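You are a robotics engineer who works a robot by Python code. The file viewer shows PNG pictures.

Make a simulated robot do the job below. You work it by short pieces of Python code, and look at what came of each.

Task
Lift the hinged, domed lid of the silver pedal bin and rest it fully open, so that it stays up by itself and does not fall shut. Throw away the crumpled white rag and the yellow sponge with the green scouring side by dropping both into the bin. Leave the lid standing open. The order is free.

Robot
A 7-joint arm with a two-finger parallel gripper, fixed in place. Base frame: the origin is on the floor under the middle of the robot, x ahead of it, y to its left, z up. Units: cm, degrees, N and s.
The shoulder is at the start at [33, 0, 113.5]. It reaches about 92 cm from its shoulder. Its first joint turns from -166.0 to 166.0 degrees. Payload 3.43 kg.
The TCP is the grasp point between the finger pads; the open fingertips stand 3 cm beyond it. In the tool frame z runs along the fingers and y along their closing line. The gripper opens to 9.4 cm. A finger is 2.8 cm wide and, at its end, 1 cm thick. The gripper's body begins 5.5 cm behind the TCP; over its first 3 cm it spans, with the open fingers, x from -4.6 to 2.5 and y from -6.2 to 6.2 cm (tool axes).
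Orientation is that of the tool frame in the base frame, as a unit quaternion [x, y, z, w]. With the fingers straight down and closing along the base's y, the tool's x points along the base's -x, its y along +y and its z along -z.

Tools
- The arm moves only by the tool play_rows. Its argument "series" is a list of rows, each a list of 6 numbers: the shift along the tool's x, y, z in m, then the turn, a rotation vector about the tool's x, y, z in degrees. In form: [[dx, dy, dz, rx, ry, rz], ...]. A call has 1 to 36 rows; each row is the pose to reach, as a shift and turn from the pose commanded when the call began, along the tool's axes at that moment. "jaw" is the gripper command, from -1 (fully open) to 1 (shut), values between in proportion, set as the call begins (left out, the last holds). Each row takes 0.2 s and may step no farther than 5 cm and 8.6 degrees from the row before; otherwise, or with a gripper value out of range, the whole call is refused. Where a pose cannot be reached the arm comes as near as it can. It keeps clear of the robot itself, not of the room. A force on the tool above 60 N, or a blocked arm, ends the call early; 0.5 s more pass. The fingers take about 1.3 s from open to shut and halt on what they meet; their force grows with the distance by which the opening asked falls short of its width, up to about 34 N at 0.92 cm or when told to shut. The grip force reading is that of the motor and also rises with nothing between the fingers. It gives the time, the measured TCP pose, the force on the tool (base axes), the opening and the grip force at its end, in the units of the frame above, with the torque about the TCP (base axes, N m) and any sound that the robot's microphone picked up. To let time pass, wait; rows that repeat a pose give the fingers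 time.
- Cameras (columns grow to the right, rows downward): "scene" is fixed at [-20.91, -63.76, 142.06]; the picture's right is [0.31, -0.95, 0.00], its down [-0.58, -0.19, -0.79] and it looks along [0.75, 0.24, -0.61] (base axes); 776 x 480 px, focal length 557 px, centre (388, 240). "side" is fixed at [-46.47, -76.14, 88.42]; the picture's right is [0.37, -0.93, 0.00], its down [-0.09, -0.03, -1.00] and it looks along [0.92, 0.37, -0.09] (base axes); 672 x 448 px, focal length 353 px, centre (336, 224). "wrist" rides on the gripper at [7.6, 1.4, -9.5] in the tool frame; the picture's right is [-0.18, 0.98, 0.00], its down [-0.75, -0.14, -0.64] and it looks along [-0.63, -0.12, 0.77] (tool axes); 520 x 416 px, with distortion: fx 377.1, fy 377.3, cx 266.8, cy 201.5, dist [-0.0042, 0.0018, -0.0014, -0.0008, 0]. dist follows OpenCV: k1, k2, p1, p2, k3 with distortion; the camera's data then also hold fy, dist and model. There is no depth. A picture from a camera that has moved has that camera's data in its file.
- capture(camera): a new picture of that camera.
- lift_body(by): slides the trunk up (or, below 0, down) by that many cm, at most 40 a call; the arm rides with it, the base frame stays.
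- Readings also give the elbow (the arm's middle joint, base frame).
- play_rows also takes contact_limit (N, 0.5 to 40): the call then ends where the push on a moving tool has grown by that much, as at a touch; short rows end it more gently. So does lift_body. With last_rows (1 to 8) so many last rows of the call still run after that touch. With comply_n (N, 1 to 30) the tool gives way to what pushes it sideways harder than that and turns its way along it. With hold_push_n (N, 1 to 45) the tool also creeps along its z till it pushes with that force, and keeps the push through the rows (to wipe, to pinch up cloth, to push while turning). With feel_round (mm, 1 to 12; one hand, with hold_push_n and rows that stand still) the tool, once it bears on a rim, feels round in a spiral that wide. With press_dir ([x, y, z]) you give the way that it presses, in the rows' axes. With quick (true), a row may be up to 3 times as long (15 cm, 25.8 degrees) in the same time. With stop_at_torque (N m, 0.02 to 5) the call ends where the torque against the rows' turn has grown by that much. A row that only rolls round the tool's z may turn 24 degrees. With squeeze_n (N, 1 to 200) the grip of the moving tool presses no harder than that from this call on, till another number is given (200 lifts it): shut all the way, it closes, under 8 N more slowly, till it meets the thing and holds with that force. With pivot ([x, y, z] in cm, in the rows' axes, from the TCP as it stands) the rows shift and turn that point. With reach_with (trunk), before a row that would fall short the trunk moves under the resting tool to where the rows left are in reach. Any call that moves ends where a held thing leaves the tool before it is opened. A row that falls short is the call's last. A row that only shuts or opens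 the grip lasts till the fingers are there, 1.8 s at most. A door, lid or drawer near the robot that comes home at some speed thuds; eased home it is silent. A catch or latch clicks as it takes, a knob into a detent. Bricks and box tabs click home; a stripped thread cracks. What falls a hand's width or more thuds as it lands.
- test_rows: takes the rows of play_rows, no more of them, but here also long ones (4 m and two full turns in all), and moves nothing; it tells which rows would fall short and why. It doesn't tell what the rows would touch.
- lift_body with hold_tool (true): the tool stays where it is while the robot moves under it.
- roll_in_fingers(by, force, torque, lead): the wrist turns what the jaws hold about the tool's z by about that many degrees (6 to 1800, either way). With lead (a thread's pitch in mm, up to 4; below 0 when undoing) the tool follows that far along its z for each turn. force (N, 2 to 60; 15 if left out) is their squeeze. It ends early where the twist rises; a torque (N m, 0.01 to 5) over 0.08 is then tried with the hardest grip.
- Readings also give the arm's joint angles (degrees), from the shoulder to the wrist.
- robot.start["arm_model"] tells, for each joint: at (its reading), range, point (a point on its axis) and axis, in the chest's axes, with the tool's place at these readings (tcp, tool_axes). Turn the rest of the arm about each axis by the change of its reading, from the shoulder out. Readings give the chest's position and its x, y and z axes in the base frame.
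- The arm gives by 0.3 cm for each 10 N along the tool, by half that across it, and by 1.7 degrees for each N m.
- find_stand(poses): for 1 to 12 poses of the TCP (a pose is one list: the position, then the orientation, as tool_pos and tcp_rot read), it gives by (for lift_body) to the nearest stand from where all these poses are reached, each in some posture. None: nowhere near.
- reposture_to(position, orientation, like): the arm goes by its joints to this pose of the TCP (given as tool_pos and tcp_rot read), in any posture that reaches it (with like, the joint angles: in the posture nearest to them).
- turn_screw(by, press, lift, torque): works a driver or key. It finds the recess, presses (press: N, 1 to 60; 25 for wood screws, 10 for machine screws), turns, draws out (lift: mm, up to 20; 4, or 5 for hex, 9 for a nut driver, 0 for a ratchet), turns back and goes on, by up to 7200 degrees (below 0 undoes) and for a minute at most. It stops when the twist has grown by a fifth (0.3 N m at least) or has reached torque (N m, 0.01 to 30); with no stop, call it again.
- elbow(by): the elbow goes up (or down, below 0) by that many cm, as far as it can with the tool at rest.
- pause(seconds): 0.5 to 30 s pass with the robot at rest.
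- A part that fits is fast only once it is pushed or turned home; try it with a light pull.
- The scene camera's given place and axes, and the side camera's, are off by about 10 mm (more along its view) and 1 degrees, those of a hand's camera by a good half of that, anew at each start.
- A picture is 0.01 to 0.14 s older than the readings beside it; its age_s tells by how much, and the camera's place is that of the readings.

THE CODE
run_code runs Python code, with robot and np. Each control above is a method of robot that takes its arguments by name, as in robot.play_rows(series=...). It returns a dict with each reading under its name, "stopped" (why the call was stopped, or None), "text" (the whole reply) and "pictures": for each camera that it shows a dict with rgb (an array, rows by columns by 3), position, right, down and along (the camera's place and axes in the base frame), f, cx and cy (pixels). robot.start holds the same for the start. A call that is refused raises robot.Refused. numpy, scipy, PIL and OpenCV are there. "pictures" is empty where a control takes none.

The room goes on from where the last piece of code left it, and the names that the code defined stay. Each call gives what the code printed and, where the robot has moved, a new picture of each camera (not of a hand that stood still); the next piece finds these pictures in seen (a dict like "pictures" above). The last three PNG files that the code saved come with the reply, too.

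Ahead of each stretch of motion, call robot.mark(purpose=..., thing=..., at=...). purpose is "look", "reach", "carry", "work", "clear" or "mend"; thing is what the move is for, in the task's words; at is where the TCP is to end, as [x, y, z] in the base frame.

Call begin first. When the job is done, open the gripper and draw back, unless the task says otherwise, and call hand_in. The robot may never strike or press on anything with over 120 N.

Request:
begin()

```text
The code runs in /workdir/runs/start0.
time: 0.0
tool_pos: [35.68, -40.69, 115.75]
tcp_rot: [-0.001, 1.0, 0.0, 0.001]
wrist_force: [-0.2, -0.3, 0.6]
wrist_torque: [-0.02, 0.0, 0.03]
gripper_width: 9.4
grasp_force: 0.0
joint angles: [36.5, 99.5, 62.5, 98.6, -104.8, -115.2, -140.9]
elbow: [60.12, -24.08, 121.41]
trunk travel left (down, up): [-33.0, 28.0]
chest position: [33.04, -0.06, 113.58]
chest axes: [[1.0, 0.0, -0.0001], [0.0, 1.0, 0.0001], [0.0001, -0.0001, 1.0]]
at 0 s; pictures: scene, wrist, side
```

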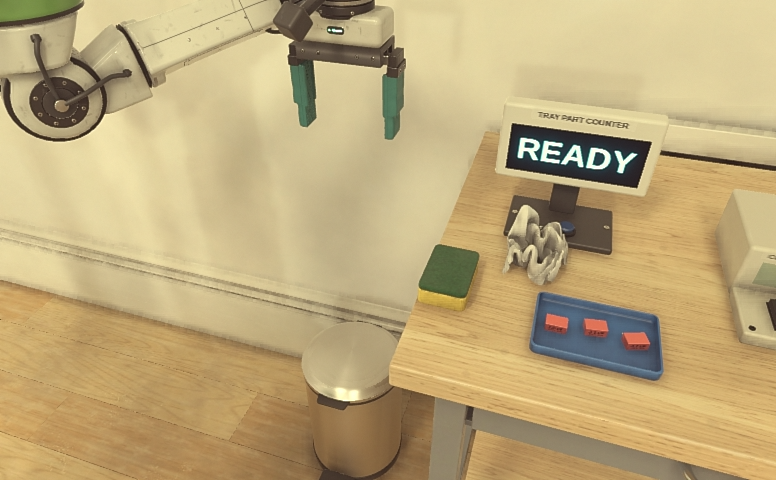

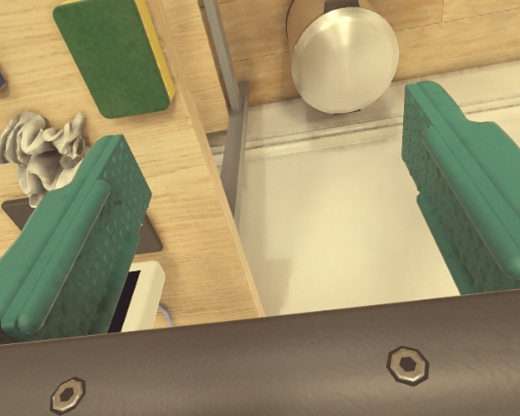

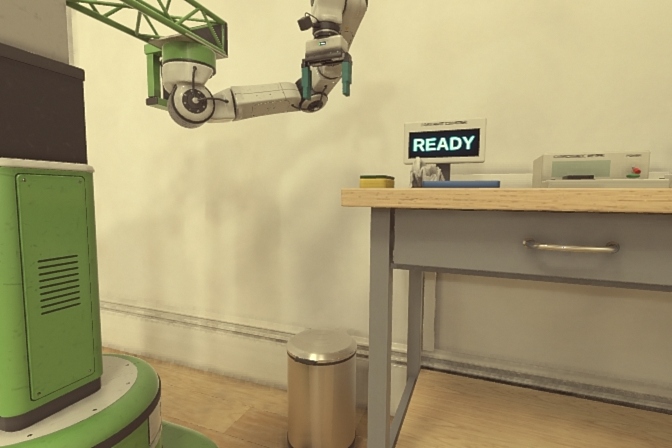

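```python
import numpy as np, cv2
from PIL import Image
S=robot.start
print(S.keys())
print(S['arm_model'])
for k,p in S['pictures'].items():
    print(k,{a:b for a,b in p.items() if a!='rgb'})
    Image.fromarray(p['rgb']).save(f'start_{k}.png')
def crop(p,box,s,name):
    im=Image.fromarray(p['rgb'] if isinstance(p,dict) else p).crop(box)
    im=im.resize((im.width*s,im.height*s),Image.BICUBIC); im.save(name)
P0=S['pictures']
crop(P0['scene'],(280,300,440,480),6,'a.png')
crop(P0['side'],(265,310,385,448),7,'b.png')
crop(P0['wrist'],(270,0,420,130),7,'c.png')
```

```text
dict_keys(['stopped', 'text', 'time', 'tool_pos', 'tcp_rot', 'wrist_force', 'wrist_torque', 'gripper_width', 'grasp_force', 'joint angles', 'elbow', 'trunk travel left (down, up)', 'chest position', 'chest axes', 'pictures', 'arm_model'])
{'at': [36.52, 99.49, 62.53, 98.65, -104.82, -115.17, -140.88], 'range': [[-164.0, 164.0], [-66.0, 124.0], [-147.0, 147.0], [2.0, 147.0], [-164.0, 164.0], [-115.0, 115.0], [-172.0, 172.0]], 'point': [[-0.02, 0.01, 10.03], [-0.02, 0.01, 0.03], [8.81, -6.52, 1.86], [27.18, -24.27, 7.86], [22.4, -32.85, 13.2], [2.62, -40.63, 22.71], [2.62, -40.63, 15.71]], 'axis': [[0.0001, -0.0001, -1.0], [-0.5951, -0.8036, 0.0], [0.7926, -0.587, 0.1651], [-0.1569, -0.4579, -0.8751], [-0.7017, -0.5719, 0.425], [-0.6318, 0.7752, 0.0], [0.0002, 0.0002, -1.0]], 'slides': [False, False, False, False, False, False, False], 'tcp': [2.62, -40.63, 2.21], 'tool_axes': [[-1.0, -0.001, -0.0002], [-0.001, 1.0, 0.0002], [0.0002, 0.0002, -1.0]]}
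scene {'position': array([-20.91, -63.76, 142.06]), 'right': array([ 0.3071, -0.9517,  0.    ]), 'down': array([-0.5808, -0.1874, -0.7922]), 'along': array([ 0.7539,  0.2433, -0.6102]), 'f': 556.7, 'cx': 388.0, 'cy': 240.0, 'age_s': 0.031}
wrist {'position': array([ 28.08, -39.3 , 125.29]), 'right': array([0.1823, 0.9833, 0.0019]), 'down': array([ 0.7541, -0.1411,  0.6414]), 'along': array([ 0.6309, -0.1155, -0.7672]), 'f': 377.1, 'cx': 266.8, 'cy': 201.5, 'fy': 377.3, 'dist': array([-0.0042,  0.0018, -0.0014, -0.0008,  0.    ]), 'model': 'radial', 'age_s': 0.025}
side {'position': array([-46.47, -76.14,  88.42]), 'right': array([ 0.3735, -0.9276,  0.    ]), 'down': array([-0.0868, -0.0349, -0.9956]), 'along': array([ 0.9236,  0.3719, -0.0935]), 'f': 353.0, 'cx': 336.0, 'cy': 224.0, 'age_s': 0.017}
at 0 s; pictures: a.png, b.png, c.png
```

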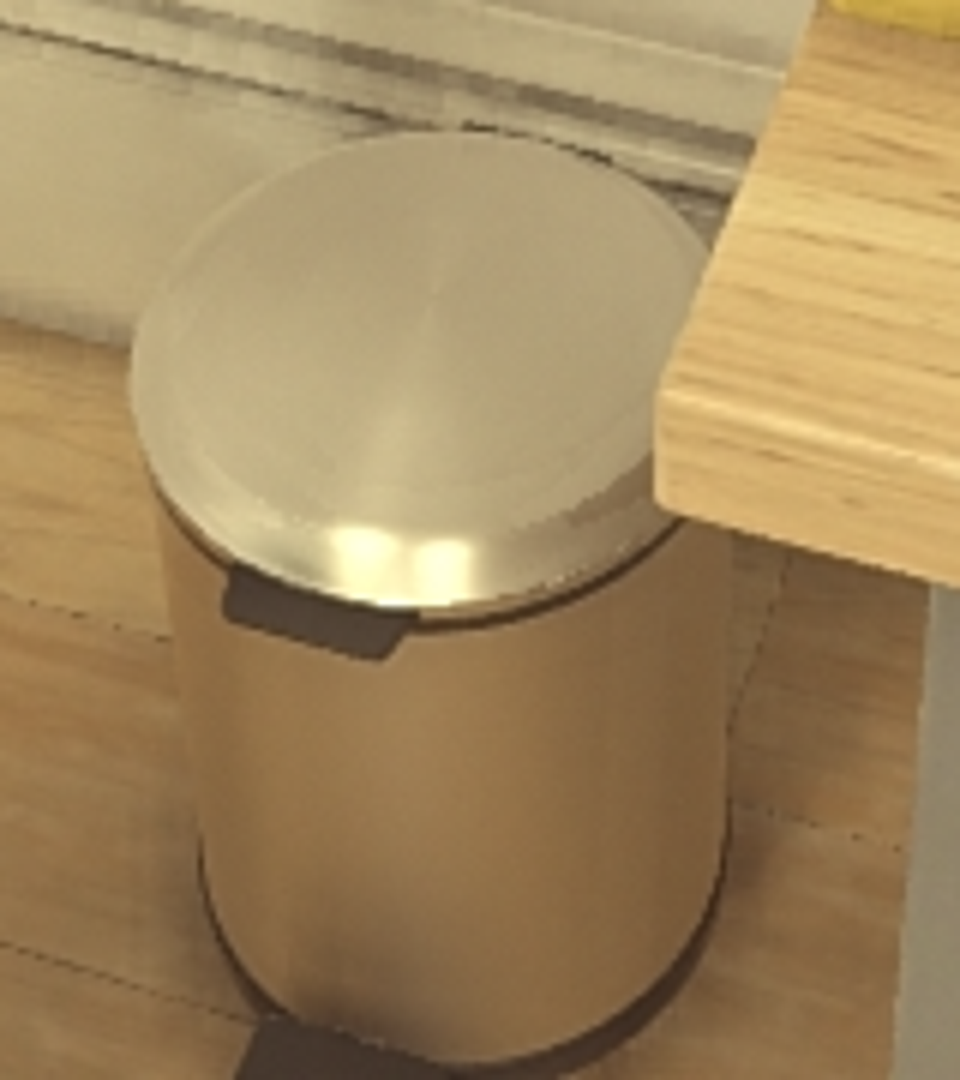

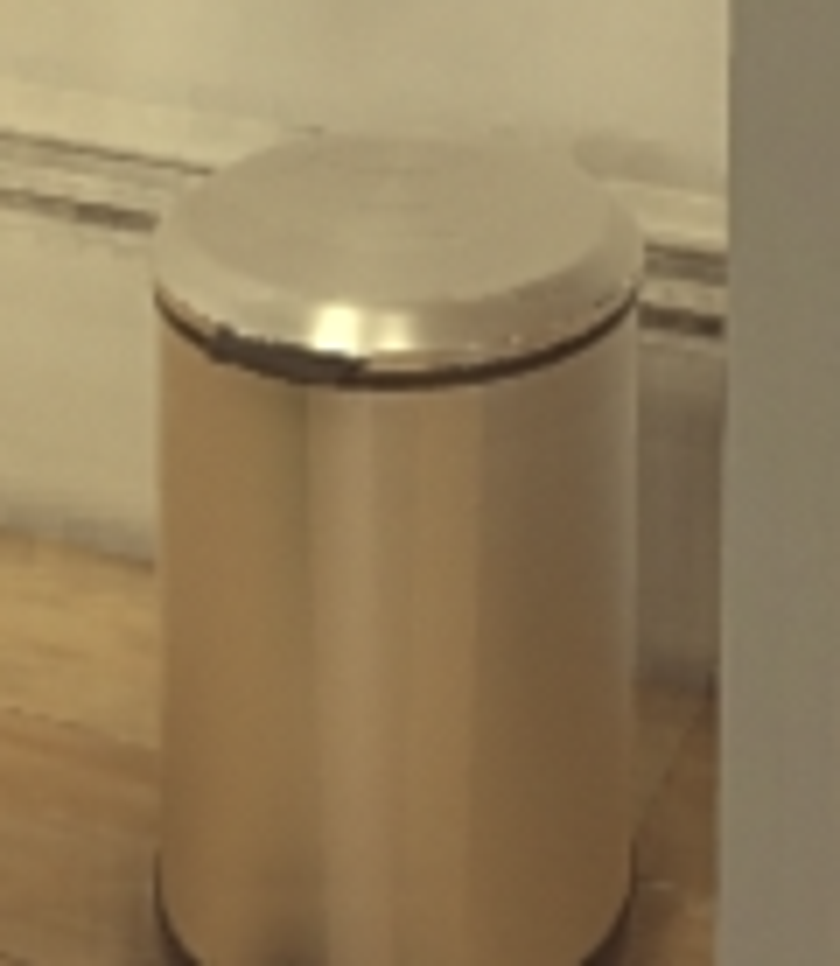

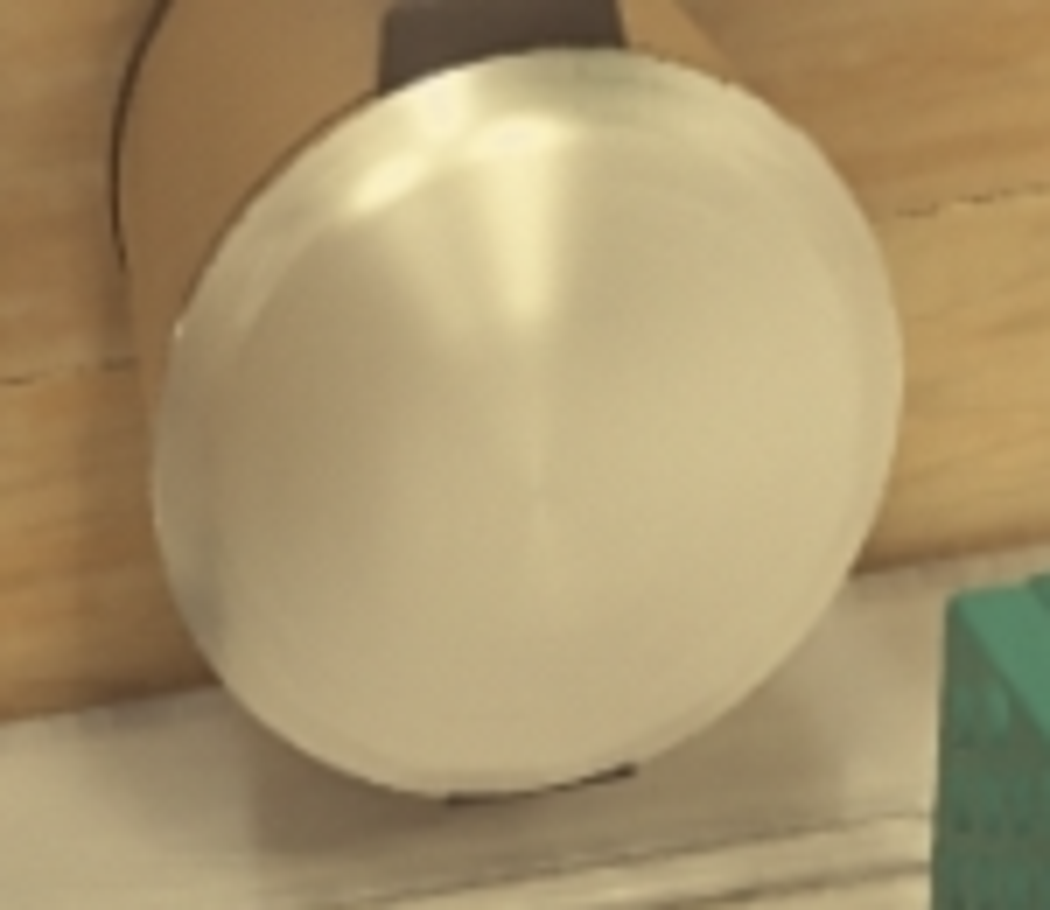

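```python
from scipy.spatial.transform import Rotation as Rot, Slerp
from scipy.optimize import least_squares
def ray(p,u,v):
    if 'dist' in p:
        K=np.array([[p['f'],0,p['cx']],[0,p['fy'],p['cy']],[0,0,1]])
        x,y=cv2.undistortPoints(np.array([[[u,v]]],float),K,np.array(p['dist'],float))[0,0]
    else: x=(u-p['cx'])/p['f']; y=(v-p['cy'])/p['f']
    d=np.array(p['along'])+x*np.array(p['right'])+y*np.array(p['down'])
    return np.array(p['position'],float),d/np.linalg.norm(d)
def proj(p,X):
    X=np.atleast_2d(X)-np.array(p['position'])
    z=X@p['along']; x=X@p['right']/z; y=X@p['down']/z
    if 'dist' in p:
        k1,k2,p1,p2,k3=p['dist']; r2=x*x+y*y; k=1+k1*r2+k2*r2*r2
        x,y=x*k+2*p1*x*y+p2*(r2+2*x*x), y*k+p1*(r2+2*y*y)+2*p2*x*y
    return np.c_[p['cx']+p['f']*x,p['cy']+p.get('fy',p['f'])*y]
def tri(*obs):
    A=np.zeros((3,3));b=np.zeros(3)
    rs=[ray(*o) for o in obs]
    for o,d in rs:
        M=np.eye(3)-np.outer(d,d);A+=M;b+=M@o
    X=np.linalg.solve(A,b)
    return X.round(2),[round(float(np.linalg.norm(np.cross(X-o,d))),2) for o,d in rs]
def onz(p,u,v,z):
    o,d=ray(p,u,v);return (o+d*(z-o[2])/d[2]).round(2)
sc,si,wr=P0['scene'],P0['side'],P0['wrist']
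A=lambda x,y:(sc,280+x/6-.5,300+y/6-.5)
B=lambda x,y:(si,265+x/7-.5,310+y/7-.5)
C=lambda x,y:(wr,270+x/7-.5,0+y/7-.5)
print('tab right outer',tri(A(385,660),B(330,380),C(388,12)))
print('tab right inner',tri(A(420,610),B(365,362),C(378,92)))
print('tab left inner',tri(A(232,565),B(222,328),C(626,48)))
print('tab left outer',tri(A(222,618),B(208,355)))
print('apex',tri(A(432,295),B(400,195),C(540,485)))
print('table corner',tri((sc,390,365),(si,341,190)))
crop(sc,(400,180,680,390),4,'a.png')
crop(si,(330,110,520,220),6,'b.png')
crop(wr,(0,0,260,260),4,'c.png')
```

```text
tab right outer (array([ 49.09, -30.1 ,  34.44]), [0.52, 0.62, 0.26])
tab right inner (array([ 51.47, -30.62,  34.36]), [0.44, 0.53, 0.13])
tab left inner (array([ 51.48, -22.98,  34.43]), [0.42, 0.32, 0.24])
tab left outer (array([ 48.33, -23.96,  34.95]), [0.26, 0.26])
apex (array([ 64.29, -26.46,  36.61]), [0.36, 0.4, 0.12])
table corner (array([ 21.37, -50.15,  88.6 ]), [0.21, 0.21])
at 0 s; pictures: a.png, b.png, c.png
```

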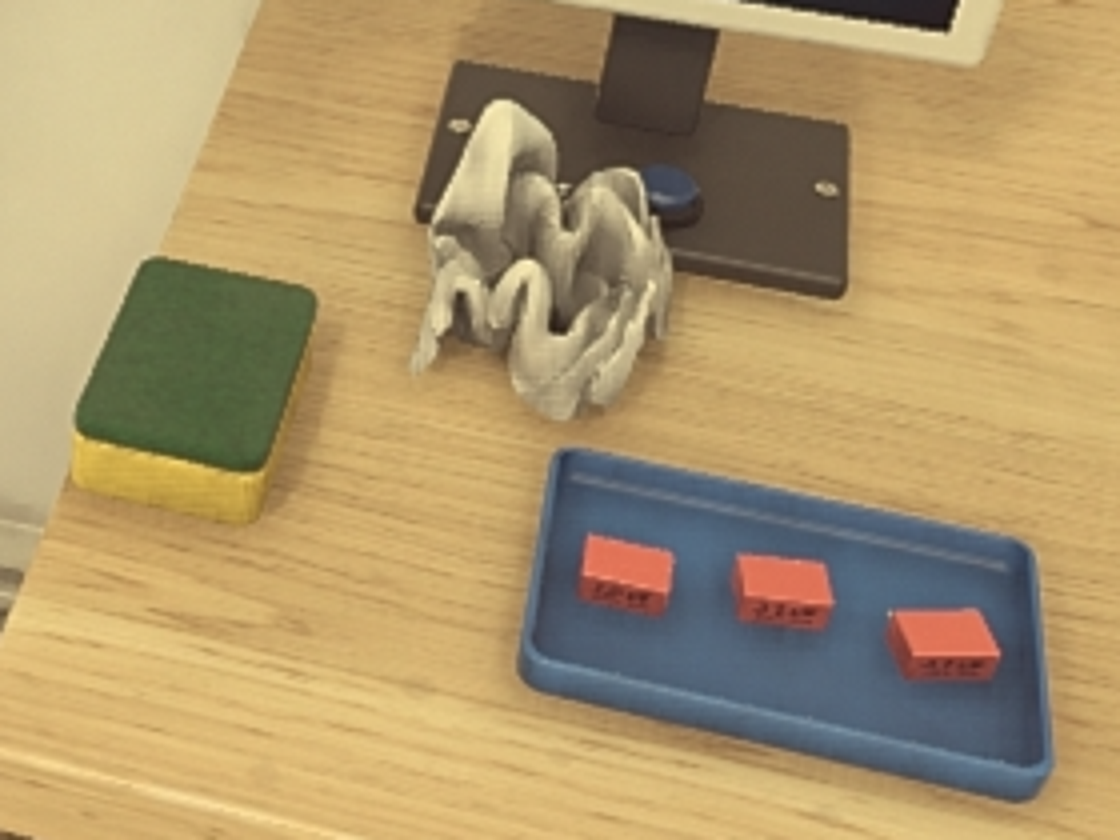

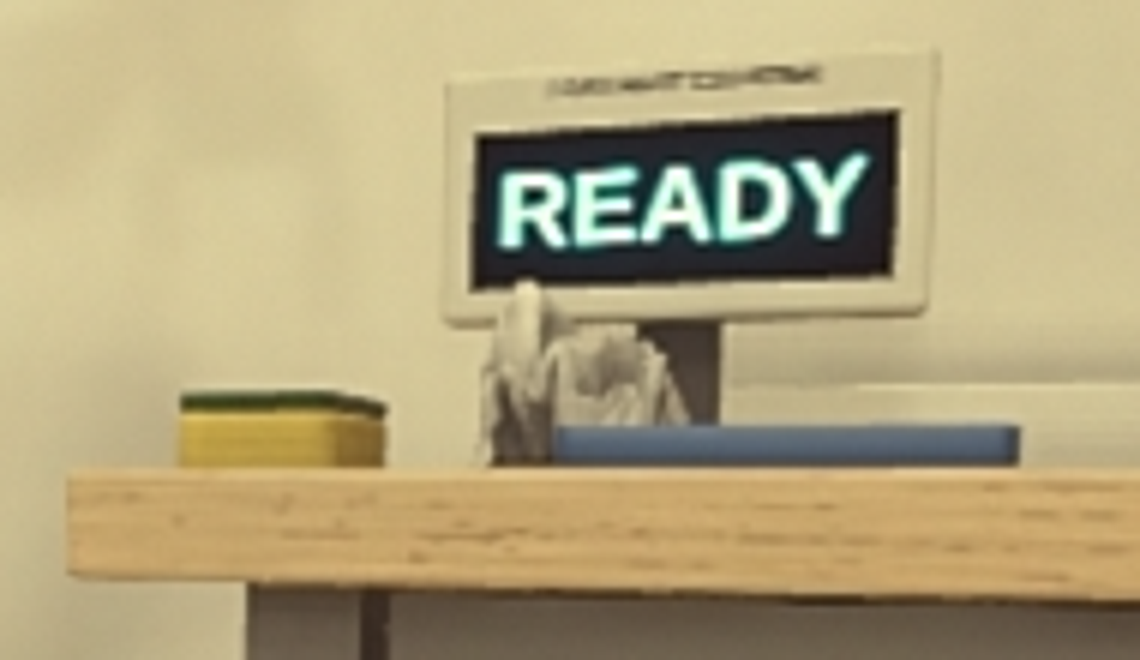

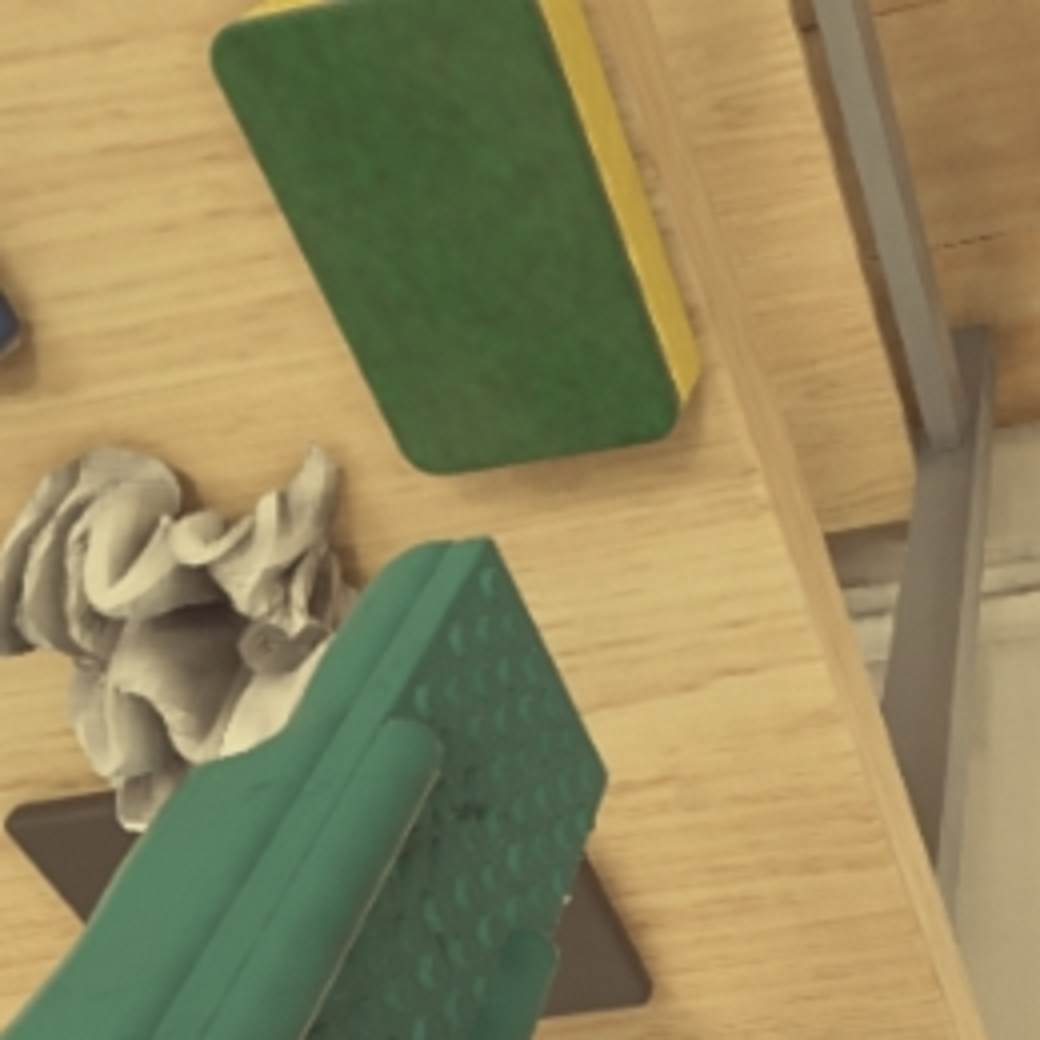

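```python
A2=lambda x,y:(sc,400+x/4-.5,180+y/4-.5)
B2=lambda x,y:(si,330+x/6-.5,110+y/6-.5)
C2=lambda x,y:(wr,x/4-.5,y/4-.5)
print('sp near right',tri(A2(262,468),C2(215,38),B2(335,393)))
print('sp far right',tri(A2(314,292),C2(420,470)))
print('sp far left',tri(A2(146,259),C2(673,430)))
print('rag tip',tri(A2(415,372),C2(316,446)))
print('rag peak',tri(A2(505,102),B2(527,282)))
print('base near right',tri(A2(845,283),C2(8,815)))
print('base far left',tri(A2(457,62),C2(650,1000)))
for z in (88,88.6,91.5):
    print(z,[onz(*A2(*q),z) for q in [(262,468),(314,292),(146,259),(78,430)]])
    print(z,[onz(*C2(*q),z) for q in [(215,38),(420,470),(673,430)]])
print('table edge',onz(sc,390,365,88.3),onz(sc,486,132,88.3),onz(wr,258,315,88.3),onz(wr,150,0,88.3))
print('wall',onz(sc,0,281,0),onz(sc,300,357,0),onz(si,100,346,0),onz(si,285,390,0),onz(wr,270,102,0),onz(wr,420,77,0))
# lid outline
Aout=[(130,380),(160,290),(240,195),(350,142),(450,130),(560,145),(660,205),(200,530),(470,605),(560,578),(640,520)]
Cout=[(155,480),(178,335),(250,210),(378,95),(540,48),(700,75),(820,160),(890,280),(900,420),(850,580),(740,705),(600,778),(450,795),(300,750),(200,650)]
for z in (33,34,35,36):
  for nm,f,o in (('sc',A,Aout),('wr',C,Cout)):
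    Q=np.array([onz(*f(*q),z) for q in o])[:,:2]
    r=least_squares(lambda c:np.linalg.norm(Q-c[:2],axis=1)-c[2],[64,-26,12])
    print(z,nm,r.x.round(2),np.abs(r.fun).max().round(2))
  print('hinge',onz(*C(445,803),z),onz(*C(635,773),z))
  print('tab',[onz(*A(*q),z) for q in [(385,660),(420,610),(232,565),(222,618)]],[onz(*C(*q),z) for q in [(388,10),(378,92),(626,48),(617,0)]])
```

```text
sp near right (array([ 32.31, -56.95,  92.2 ]), [0.12, 0.43, 0.54])
sp far right (array([ 41.63, -57.2 ,  92.64]), [0.27, 0.27])
sp far left (array([ 41.85, -51.04,  92.45]), [0.26, 0.26])
rag tip (array([ 41.73, -61.09,  89.82]), [0.24, 0.24])
rag peak (array([ 47.84, -61.6 ,  97.43]), [0.62, 0.62])
base near right (array([ 50.73, -75.51,  90.68]), [0.27, 0.27])
base far left (array([ 62.2 , -59.77,  90.26]), [0.34, 0.34])
88 [array([ 36.82, -56.51,  88.  ]), array([ 47.14, -56.42,  88.  ]), array([ 47.16, -49.74,  88.  ]), array([ 36.73, -49.83,  88.  ])]
88 [array([ 32.98, -59.73,  88.  ]), array([ 43.79, -60.04,  88.  ]), array([ 43.93, -52.89,  88.  ])]
88.6 [array([ 36.18, -56.59,  88.6 ]), array([ 46.39, -56.5 ,  88.6 ]), array([ 46.4, -49.9,  88.6]), array([ 36.09, -49.98,  88.6 ])]
88.6 [array([ 32.9, -59.4,  88.6]), array([ 43.54, -59.7 ,  88.6 ]), array([ 43.67, -52.67,  88.6 ])]
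91.5 [array([ 33.08, -56.98,  91.5 ]), array([ 42.73, -56.9 ,  91.5 ]), array([ 42.75, -50.65,  91.5 ]), array([ 33.  , -50.73,  91.5 ])]
91.5 [array([ 32.52, -57.81,  91.5 ]), array([ 42.31, -58.09,  91.5 ]), array([ 42.44, -51.61,  91.5 ])]
table edge [ 21.7  -50.27  88.3 ] [ 87.51 -50.56  88.3 ] [ 83.11 -50.96  88.3 ] [ 33.83 -50.78  88.3 ]
wall [ 84.72 125.95   0.  ] [85.78  1.05  0.  ] [ 83.64 121.88   0.  ] [84.    0.92  0.  ] [ 86.13 -48.66  -0.  ] [86.54  3.11  0.  ]
33 sc [ 64.75 -26.56  12.65] 0.38
33 wr [ 64.62 -26.57  13.  ] 0.2
hinge [ 77.35 -30.22  33.  ] [ 77.43 -23.04  33.  ]
tab [array([ 49.88, -30.2 ,  33.  ]), array([ 52.42, -30.65,  33.  ]), array([ 52.12, -22.85,  33.  ]), array([ 49.72, -23.47,  33.  ])] [array([ 49.62, -30.03,  33.  ]), array([ 51.94, -30.55,  33.  ]), array([ 52.09, -22.67,  33.  ]), array([ 50.65, -22.91,  33.  ])]
34 sc [ 63.96 -26.9   12.54] 0.37
34 wr [ 64.22 -26.71  12.86] 0.2
hinge [ 76.82 -30.32  34.  ] [ 76.89 -23.22  34.  ]
tab [array([ 49.23, -30.5 ,  34.  ]), array([ 51.75, -30.96,  34.  ]), array([ 51.45, -23.22,  34.  ]), array([ 49.07, -23.84,  34.  ])] [array([ 49.39, -30.13,  34.  ]), array([ 51.68, -30.65,  34.  ]), array([ 51.83, -22.85,  34.  ]), array([ 50.41, -23.08,  34.  ])]
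35 sc [ 63.18 -27.24  12.42] 0.37
35 wr [ 63.82 -26.85  12.72] 0.2
hinge [ 76.28 -30.42  35.  ] [ 76.36 -23.4   35.  ]
tab [array([ 48.58, -30.81,  35.  ]), array([ 51.08, -31.26,  35.  ]), array([ 50.78, -23.6 ,  35.  ]), array([ 48.42, -24.21,  35.  ])] [array([ 49.16, -30.23,  35.  ]), array([ 51.43, -30.74,  35.  ]), array([ 51.57, -23.03,  35.  ]), array([ 50.16, -23.26,  35.  ])]
36 sc [ 62.39 -27.58  12.31] 0.37
36 wr [ 63.43 -26.99  12.58] 0.19
hinge [ 75.75 -30.52  36.  ] [ 75.82 -23.57  36.  ]
tab [array([ 47.93, -31.12,  36.  ]), array([ 50.41, -31.56,  36.  ]), array([ 50.11, -23.97,  36.  ]), array([ 47.78, -24.58,  36.  ])] [array([ 48.92, -30.33,  36.  ]), array([ 51.17, -30.84,  36.  ]), array([ 51.31, -23.21,  36.  ]), array([ 49.92, -23.44,  36.  ])]
at 0 s; pictures: none, as the robot has not moved
```

```python
AM=S['arm_model']
q0=np.array(AM['at']);PT=np.array(AM['point']);AX=np.array(AM['axis']);RG=np.array(AM['range'])
def fk(q,chest):
    R=np.eye(3);t=np.zeros(3);pts=[]
    for i in range(7):
        pts.append(R@PT[i]+t+chest)
        Ri=Rot.from_rotvec(AX[i]/np.linalg.norm(AX[i])*np.radians(q[i]-q0[i])).as_matrix()
        t=t+R@(PT[i]-Ri@PT[i]);R=R@Ri
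    return R@np.array(AM['tcp'])+t+chest,Rot.from_matrix(R@np.array(AM['tool_axes']).T),np.array(pts)
def ik(p,R,qi,chest):
    def f(q):
        a,b,_=fk(q,chest)
        return np.r_[a-p,(b*R.inv()).as_rotvec()*30,(q-qi)*0.003]
    r=least_squares(f,np.clip(qi,RG[:,0]+.01,RG[:,1]-.01),bounds=(RG[:,0],RG[:,1]))
    return r.x,np.linalg.norm(r.fun[:6])
def Rxz(x,z):
    z=np.array(z,float);z/=np.linalg.norm(z);x=np.array(x,float);x-=z*(x@z);x/=np.linalg.norm(x)
    return Rot.from_matrix(np.c_[x,np.cross(z,x),z])
def Rlid(phi,s=1):
    a=np.radians(phi);return Rxz([0,s,0],[np.cos(a),0,-np.sin(a)])
Rdown=Rxz([-1,0,0],[0,0,-1])
def pose(p,R): return [float(v) for v in p]+[float(v) for v in R.as_quat()]
for s in (1,-1):
    print(s,robot.find_stand(poses=[pose([48,-26.7,35.5],Rlid(25,s)),pose([43,-26.7,38],Rlid(25,s)),pose([83,-26.7,62],Rlid(55,s)),pose([37,-54,92.3],Rdown),pose([45,-65,92.5],Rdown),pose([63,-26.7,42],Rdown)])['text'])
for zs in (103,98,93):
  for s in (1,-1):
    ch=np.array([33.04,-.06,zs]);q=q0.copy();p0,R0,_=fk(q,ch)
    print('zs',zs,'s',s)
    for p1,R1 in [([43,-26.7,38],Rlid(25,s)),([48,-26.7,35.5],Rlid(25,s)),([56,-26.7,55],Rlid(38,s)),([83,-26.7,62],Rlid(55,s))]:
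        sl=Slerp([0,1],Rot.concatenate([R0,R1]));em=0
        for t in np.linspace(0,1,9)[1:]:
            q,e=ik(p0+(np.array(p1)-p0)*t,sl(t),q,ch);em=max(em,e)
        print('  ',q.round(),round(em,2),fk(q,ch)[2][3].round())
        p0,R0=np.array(p1),R1
```

```text
1 by: -10.0
-1 by: -10.0
zs 103 s 1
   [ 70.  48. 139.  58. -46. -97. -81.] 0.0 [ 40. -25.  76.]
   [ 66.  46. 143.  51. -44. -90. -78.] 0.0 [ 41. -23.  75.]
   [ 40.  82. 146. 106. -46. -92. -81.] 0.0 [ 59. -25.  95.]
   [ 13. 102. 147.  86. -61. -44. -33.] 0.0 [ 69. -10. 107.]
zs 103 s -1
   [ -51.    8.  147.   92.   53.  -96. -172.] 11.54 [36.  0. 66.]
   [ -62.    8.  147.   87.   52.  -83. -172.] 11.47 [36.  1. 66.]
   [ -64.   19.  143.  122.   40.  -95. -164.] 9.11 [39.  7. 67.]
   [-102.  -25.  115.  103.   27.  -77.  -95.] 0.0 [ 40. -16.  70.]
zs 98 s 1
   [  66.   55.  142.   72.  -49. -102.  -85.] 0.0 [ 43. -27.  74.]
   [ 62.  54. 146.  67. -46. -96. -82.] 0.0 [ 44. -26.  74.]
   [ 40.  89. 145. 113. -50. -93. -82.] 0.0 [ 60. -26.  94.]
   [ 12. 109. 147.  91. -66. -43. -30.] 0.0 [ 68. -10. 107.]
zs 98 s -1
   [ -47.   10.  147.  100.   55. -104. -172.] 9.24 [37.  1. 61.]
   [ -57.   11.  147.   96.   53.  -91. -172.] 9.21 [37.  2. 61.]
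   [ -62.   19.  139.  130.   39. -101. -157.] 7.08 [40.  7. 62.]
   [-103.  -29.  115.  108.   30.  -83.  -91.] 0.0 [ 41. -18.  66.]
zs 93 s 1
   [  64.   62.  142.   83.  -52. -107.  -88.] 0.0 [ 45. -29.  73.]
   [  60.   61.  147.   79.  -49. -101.  -86.] 0.0 [ 47. -28.  72.]
   [ 40.  96. 143. 119. -54. -93. -82.] 0.0 [ 60. -26.  94.]
   [ 11. 116. 146.  94. -72. -42. -27.] 0.0 [ 67.  -9. 106.]
zs 93 s -1
   [ -43.   12.  147.  108.   57. -110. -172.] 7.33 [38.  2. 56.]
   [ -53.   13.  147.  104.   54.  -99. -172.] 6.74 [38.  3. 56.]
   [ -60.   17.  135.  137.   40. -106. -150.] 4.87 [40.  6. 57.]
   [-104.  -33.  117.  112.   33.  -88.  -86.] 0.0 [ 42. -20.  63.]
at 0 s; pictures: scene, wrist, side
```

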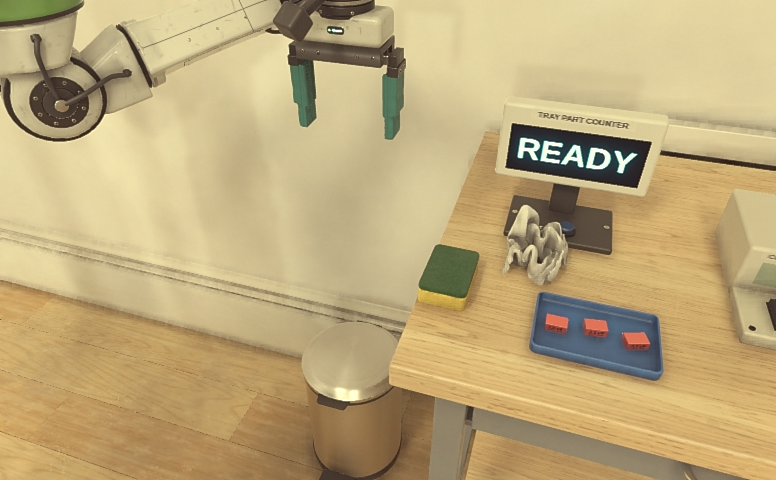

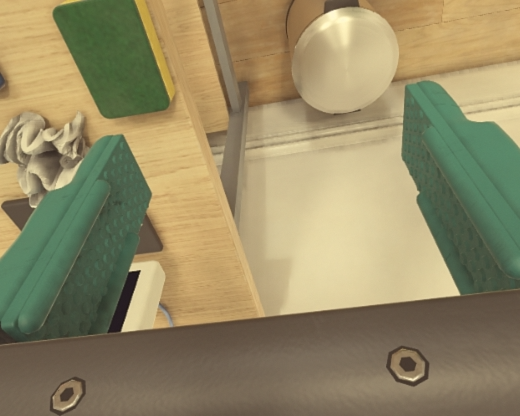

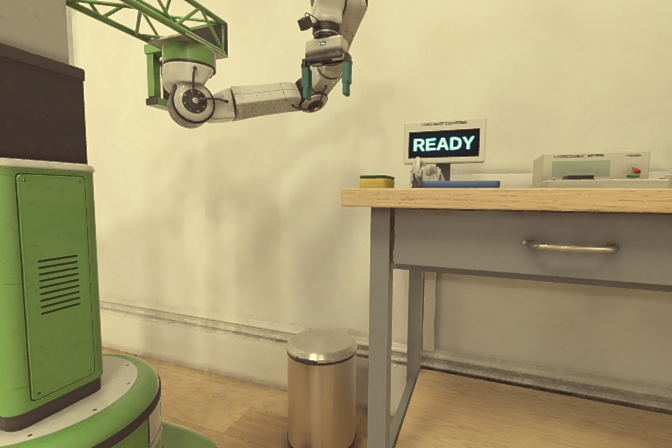

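```python
from scipy.interpolate import CubicSpline, BSpline
ST={}
def sync(r):
    ST['p']=np.array(r['tool_pos'],float);ST['R']=Rot.from_quat(r['tcp_rot']);ST['r']=r
def brief(r):
    print({k:(np.round(r[k],2).tolist() if k!='stopped' else r[k]) for k in ('stopped','time','tool_pos','tcp_rot','wrist_force','wrist_torque','gripper_width','grasp_force','joint angles','elbow','chest position') if k in r})
    ex=[l for l in r['text'].split('\n') if not any(l.startswith(k) for k in ('time','tool_pos','tcp_rot','wrist_','gripper_w','grasp_f','joint a','elbow','trunk t','chest'))]
    print(ex)
def torows(poses,p0=None,R0=None):
    p0=ST['p'] if p0 is None else p0;R0=ST['R'] if R0 is None else R0
    return [[float(v) for v in np.r_[R0.inv().apply(np.array(p)-p0)/100,np.degrees((R0.inv()*R).as_rotvec())]] for p,R in poses]
def play(poses,**kw):
    r=robot.play_rows(series=torows(poses),**kw)
    p,R=poses[-1]
    if r['stopped'] is None and np.linalg.norm(np.array(r['tool_pos'])-p)<0.8:
        ST['p']=np.array(p,float);ST['R']=R;ST['r']=r
    else: sync(r)
    brief(r);return r
def ease(n,a=0.22):
    t=np.linspace(0,1,400);v=np.minimum(1,np.minimum(t,1-t)/a+0.08);s=np.cumsum(v);s=(s-s[0])/(s[-1]-s[0])
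    return np.interp(np.linspace(0,1,n+1)[1:],t,s)
def curve(ctrl,R1,step=4.0,rstep=7.0,rwin=(0,1),p0=None,R0=None,nmin=3):
    p0=ST['p'] if p0 is None else p0;R0=ST['R'] if R0 is None else R0
    c=np.array([p0]+list(ctrl),float);k=min(3,len(c)-1)
    kn=np.r_[[0]*k,np.linspace(0,1,len(c)-k+1),[1]*k]
    D=BSpline(kn,c,k)(np.linspace(0,1,600));L=np.r_[0,np.cumsum(np.linalg.norm(np.diff(D,axis=0),axis=1))];L/=L[-1]
    sl=Slerp([0,1],Rot.concatenate([R0,R1]))
    for n in range(nmin,200):
        s=ease(n);P=np.c_[[np.interp(s,L,D[:,i]) for i in range(3)]].T
        u=np.clip((s-rwin[0])/(rwin[1]-rwin[0]),0,1)
        dp=np.linalg.norm(np.diff(np.vstack([p0,P]),axis=0),axis=1).max()
        dr=np.diff(np.r_[0,u]).max()*np.degrees((R0.inv()*R1).magnitude())
        if dp<=step and dr<=rstep:break
    return [(P[i],sl(u[i])) for i in range(n)]
def jaw(w): return 1-2*w/9.4
robot.mark(purpose='reach',thing='lid of the silver pedal bin',at=[42.6,-26.7,36.0])
r=robot.lift_body(by=-11);sync(r);brief(r)
path=curve([[37,-28,98],[40,-26.7,70],[42.6,-26.7,36]],Rlid(20),step=4.2,rwin=(0.1,0.95))
print(len(path),[p.round(1).tolist() for p,_ in path[:10]])
print(robot.test_rows(series=torows(path))['text'])
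```

```text
{'stopped': None, 'time': 1.9, 'tool_pos': [35.69, -40.66, 104.74], 'tcp_rot': [-0.0, 1.0, 0.0, 0.0], 'wrist_force': [-0.6, -0.1, -0.7], 'wrist_torque': [0.03, -0.01, -0.04], 'gripper_width': 9.4, 'grasp_force': 0.0, 'joint angles': [36.5, 99.1, 62.5, 98.9, -104.6, -115.2, -141.0], 'elbow': [59.98, -24.24, 110.48], 'chest position': [32.96, -0.07, 102.76]}
[]
23 [[35.8, -40.0, 104.4], [35.9, -38.8, 103.6], [36.1, -37.2, 102.1], [36.5, -35.3, 99.7], [36.9, -33.4, 96.5], [37.3, -31.9, 92.9], [37.7, -30.8, 89.3], [38.1, -29.8, 85.5], [38.5, -29.1, 81.7], [38.9, -28.5, 77.9]]
every row is in reach
at 2 s; pictures: scene, wrist, side
```

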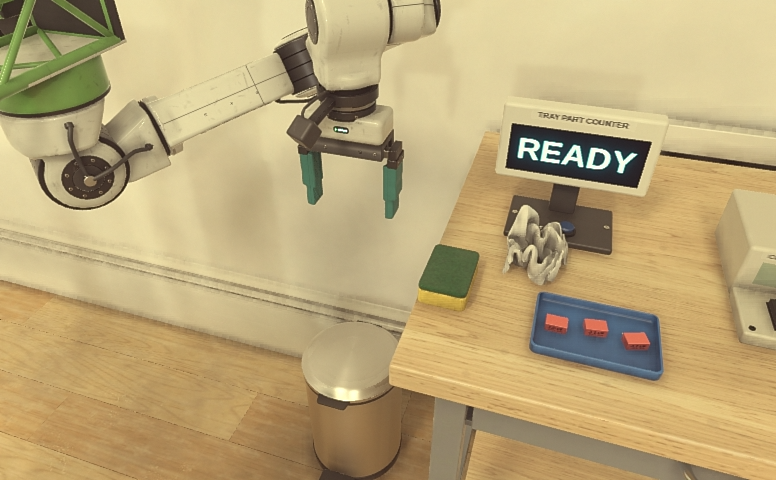

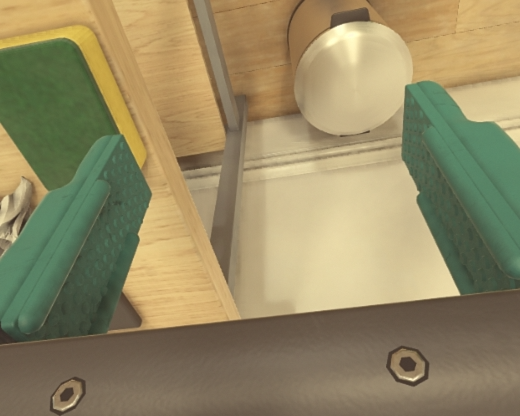

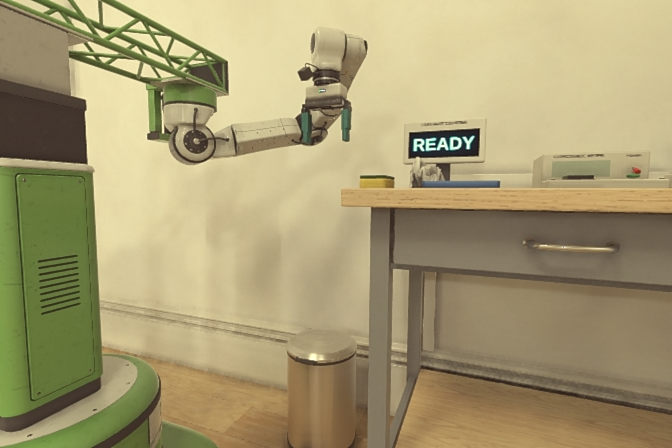

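```python
P1=dict(seen)
r=play(path,jaw=jaw(3.8))
```

```text
{'stopped': None, 'time': 6.8, 'tool_pos': [42.51, -26.66, 35.83], 'tcp_rot': [0.58, 0.58, 0.41, 0.4], 'wrist_force': [0.0, 0.3, 0.2], 'wrist_torque': [0.0, -0.03, 0.0], 'gripper_width': 3.86, 'grasp_force': 0.1, 'joint angles': [76.3, 42.2, 135.4, 44.3, -44.8, -97.4, -76.7], 'elbow': [36.04, -22.89, 73.33], 'chest position': [32.99, -0.05, 102.52]}
["joints allow a turn about the tool's z of: [250.0, -100.0]"]
at 7 s; pictures: scene, wrist, side
```

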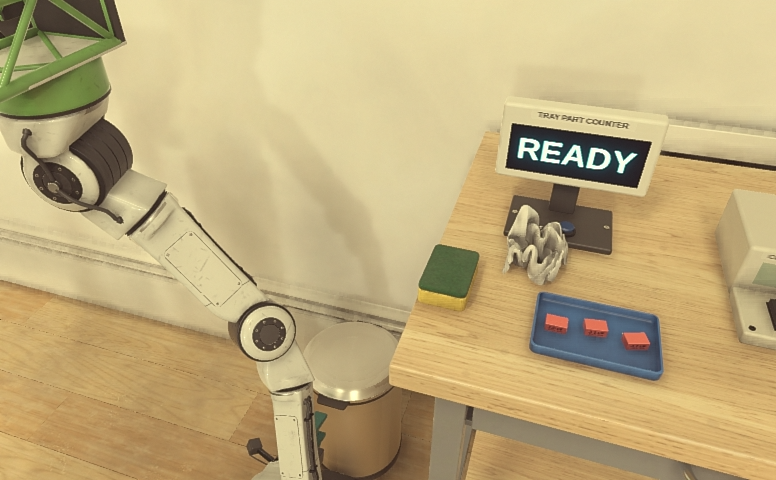

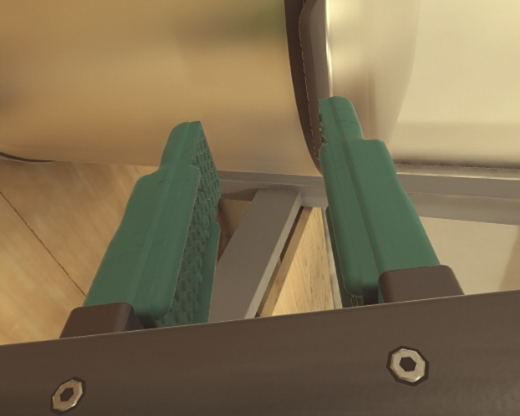

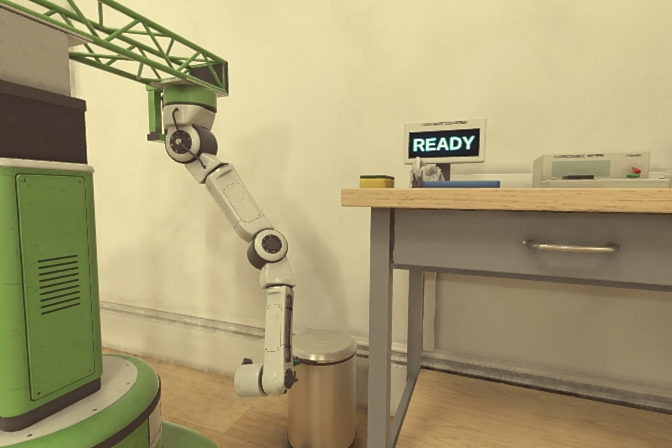

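```python
P2=dict(seen);w2=P2['wrist'];w1=P1['wrist']
print({a:b for a,b in w2.items() if a!='rgb'})
def over(p,box,s,name,polys=(),gain=1.0):
    im=Image.fromarray(p['rgb']).crop(box);im=np.array(im.resize((im.width*s,im.height*s),Image.BICUBIC))
    if gain!=1: im=(255*(im/255.)**(1/gain)).astype(np.uint8)
    for Q,col in polys:
        uv=((proj(p,np.array(Q,float))+.5-np.array(box[:2]))*s).astype(np.int32)
        cv2.polylines(im,[uv.reshape(-1,1,2)],False,col,1)
        if len(uv)<12:
            for a in uv: cv2.circle(im,tuple(int(v) for v in a),3,col,1)
    Image.fromarray(im).save(name)
tab=[[51.6,-30.6,34.4],[49.2,-30.1,34.4],[49.2,-23.4,34.4],[51.6,-22.9,34.4]]
over(w2,(240,0,400,190),6,'a.png',[(tab,(255,0,0))],gain=1.5)
over(w1,(280,0,430,145),7,'b.png',[(tab,(255,0,0))])
```

```text
{'position': array([ 34.05, -19.01,  40.43]), 'right': array([ 0.3345, -0.1864,  0.9238]), 'down': array([-0.65  , -0.7555,  0.0829]), 'along': array([ 0.6824, -0.6282, -0.3739]), 'f': 377.1, 'cx': 266.8, 'cy': 201.5, 'fy': 377.3, 'dist': array([-0.0042,  0.0018, -0.0014, -0.0008,  0.    ]), 'model': 'radial', 'age_s': 0.027}
at 7 s; pictures: a.png, b.png
```

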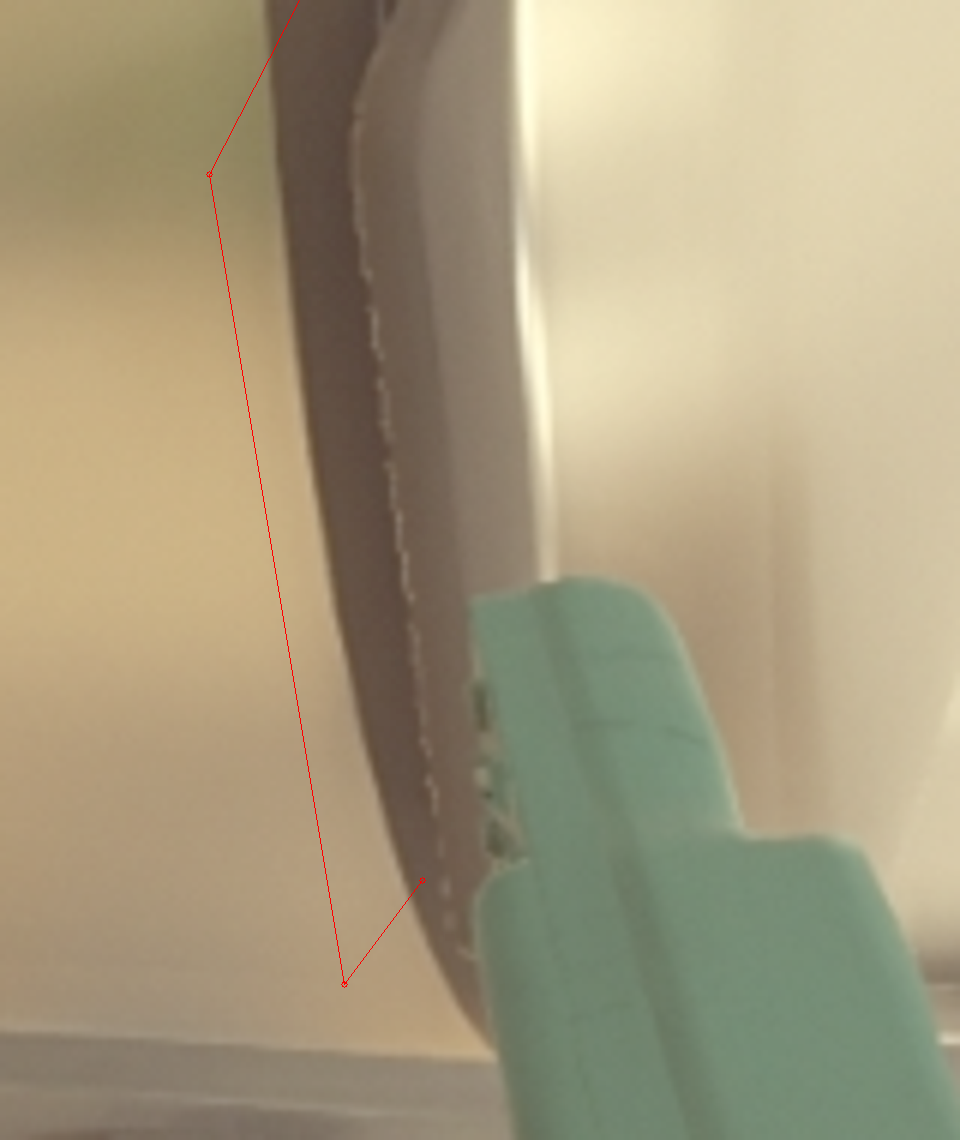

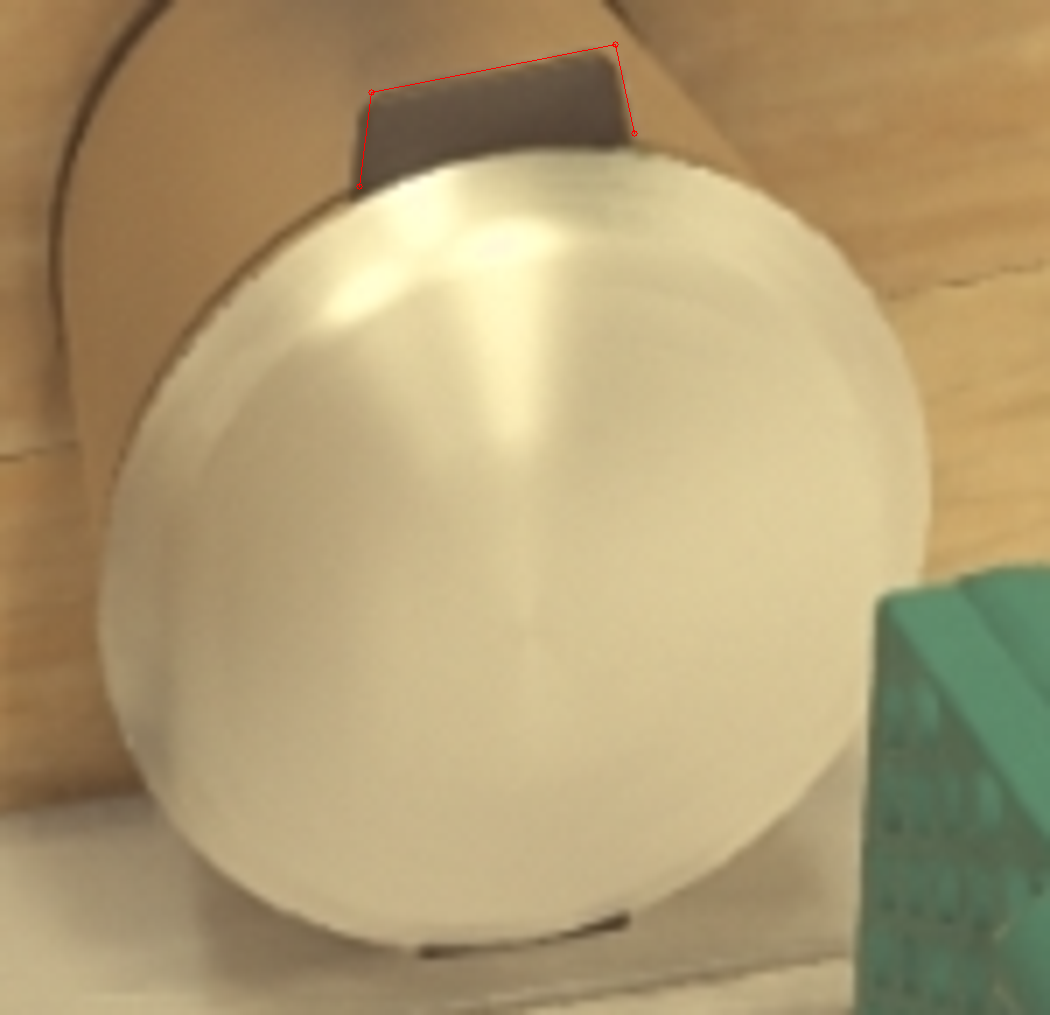

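```python
def onax(p,u,v,i,val):
    o,d=ray(p,u,v);return (o+d*(val-o[i])/d[i]).round(2)
D=lambda x,y:(w2,240+x/6-.5,y/6-.5)
for x in (48.8,49.2):
    print(x,'low',[onax(*D(*q),0,x) for q in [(357,180),(400,540),(445,900)]],'top',[onax(*D(*q),0,x) for q in [(418,170),(462,560)]])
print('lid rim/tab',onax(*D(518,300),0,51.3),'ring bottom',onax(*D(285,230),0,51.5))
# camera in tool frame
def totool(p,r):
    R=Rot.from_quat(r['tcp_rot']).inv();q=dict(p)
    q['position']=R.apply(np.array(p['position'])-np.array(r['tool_pos']))
    for k in ('right','down','along'):q[k]=R.apply(p[k])
    return q
wt=totool(wr,S);print(wt['position'])
for w in (9.4,3.86):
    print(w,proj(wt,[[1.4,-w/2,3],[-1.4,-w/2,3],[1.4,w/2,3],[-1.4,w/2,3]]).round(1).tolist())
crop(w2,(130,80,400,260),4,'a.png')
crop(w1,(80,60,470,230),3,'b.png')
```

```text
48.8 low [array([ 48.8 , -23.41,  35.56]), array([ 48.8 , -25.87,  35.54]), array([ 48.8 , -28.93,  35.53])] top [array([ 48.8 , -23.38,  35.97]), array([ 48.8 , -26.04,  35.97])]
49.2 low [array([ 49.2 , -23.52,  35.43]), array([ 49.2 , -26.06,  35.4 ]), array([ 49.2 , -29.2 ,  35.39])] top [array([ 49.2 , -23.5 ,  35.85]), array([ 49.2 , -26.23,  35.85])]
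lid rim/tab [ 51.3  -25.13  35.89] ring bottom [ 51.5  -24.53  34.03]
[ 7.57810964  1.40517811 -9.55517811]
9.4 [[137.5, 135.2], [163.9, 192.4], [391.6, 91.3], [389.9, 157.8]]
3.86 [[208.3, 123.0], [227.3, 182.8], [312.5, 105.0], [320.0, 168.6]]
at 7 s; pictures: a.png, b.png
```

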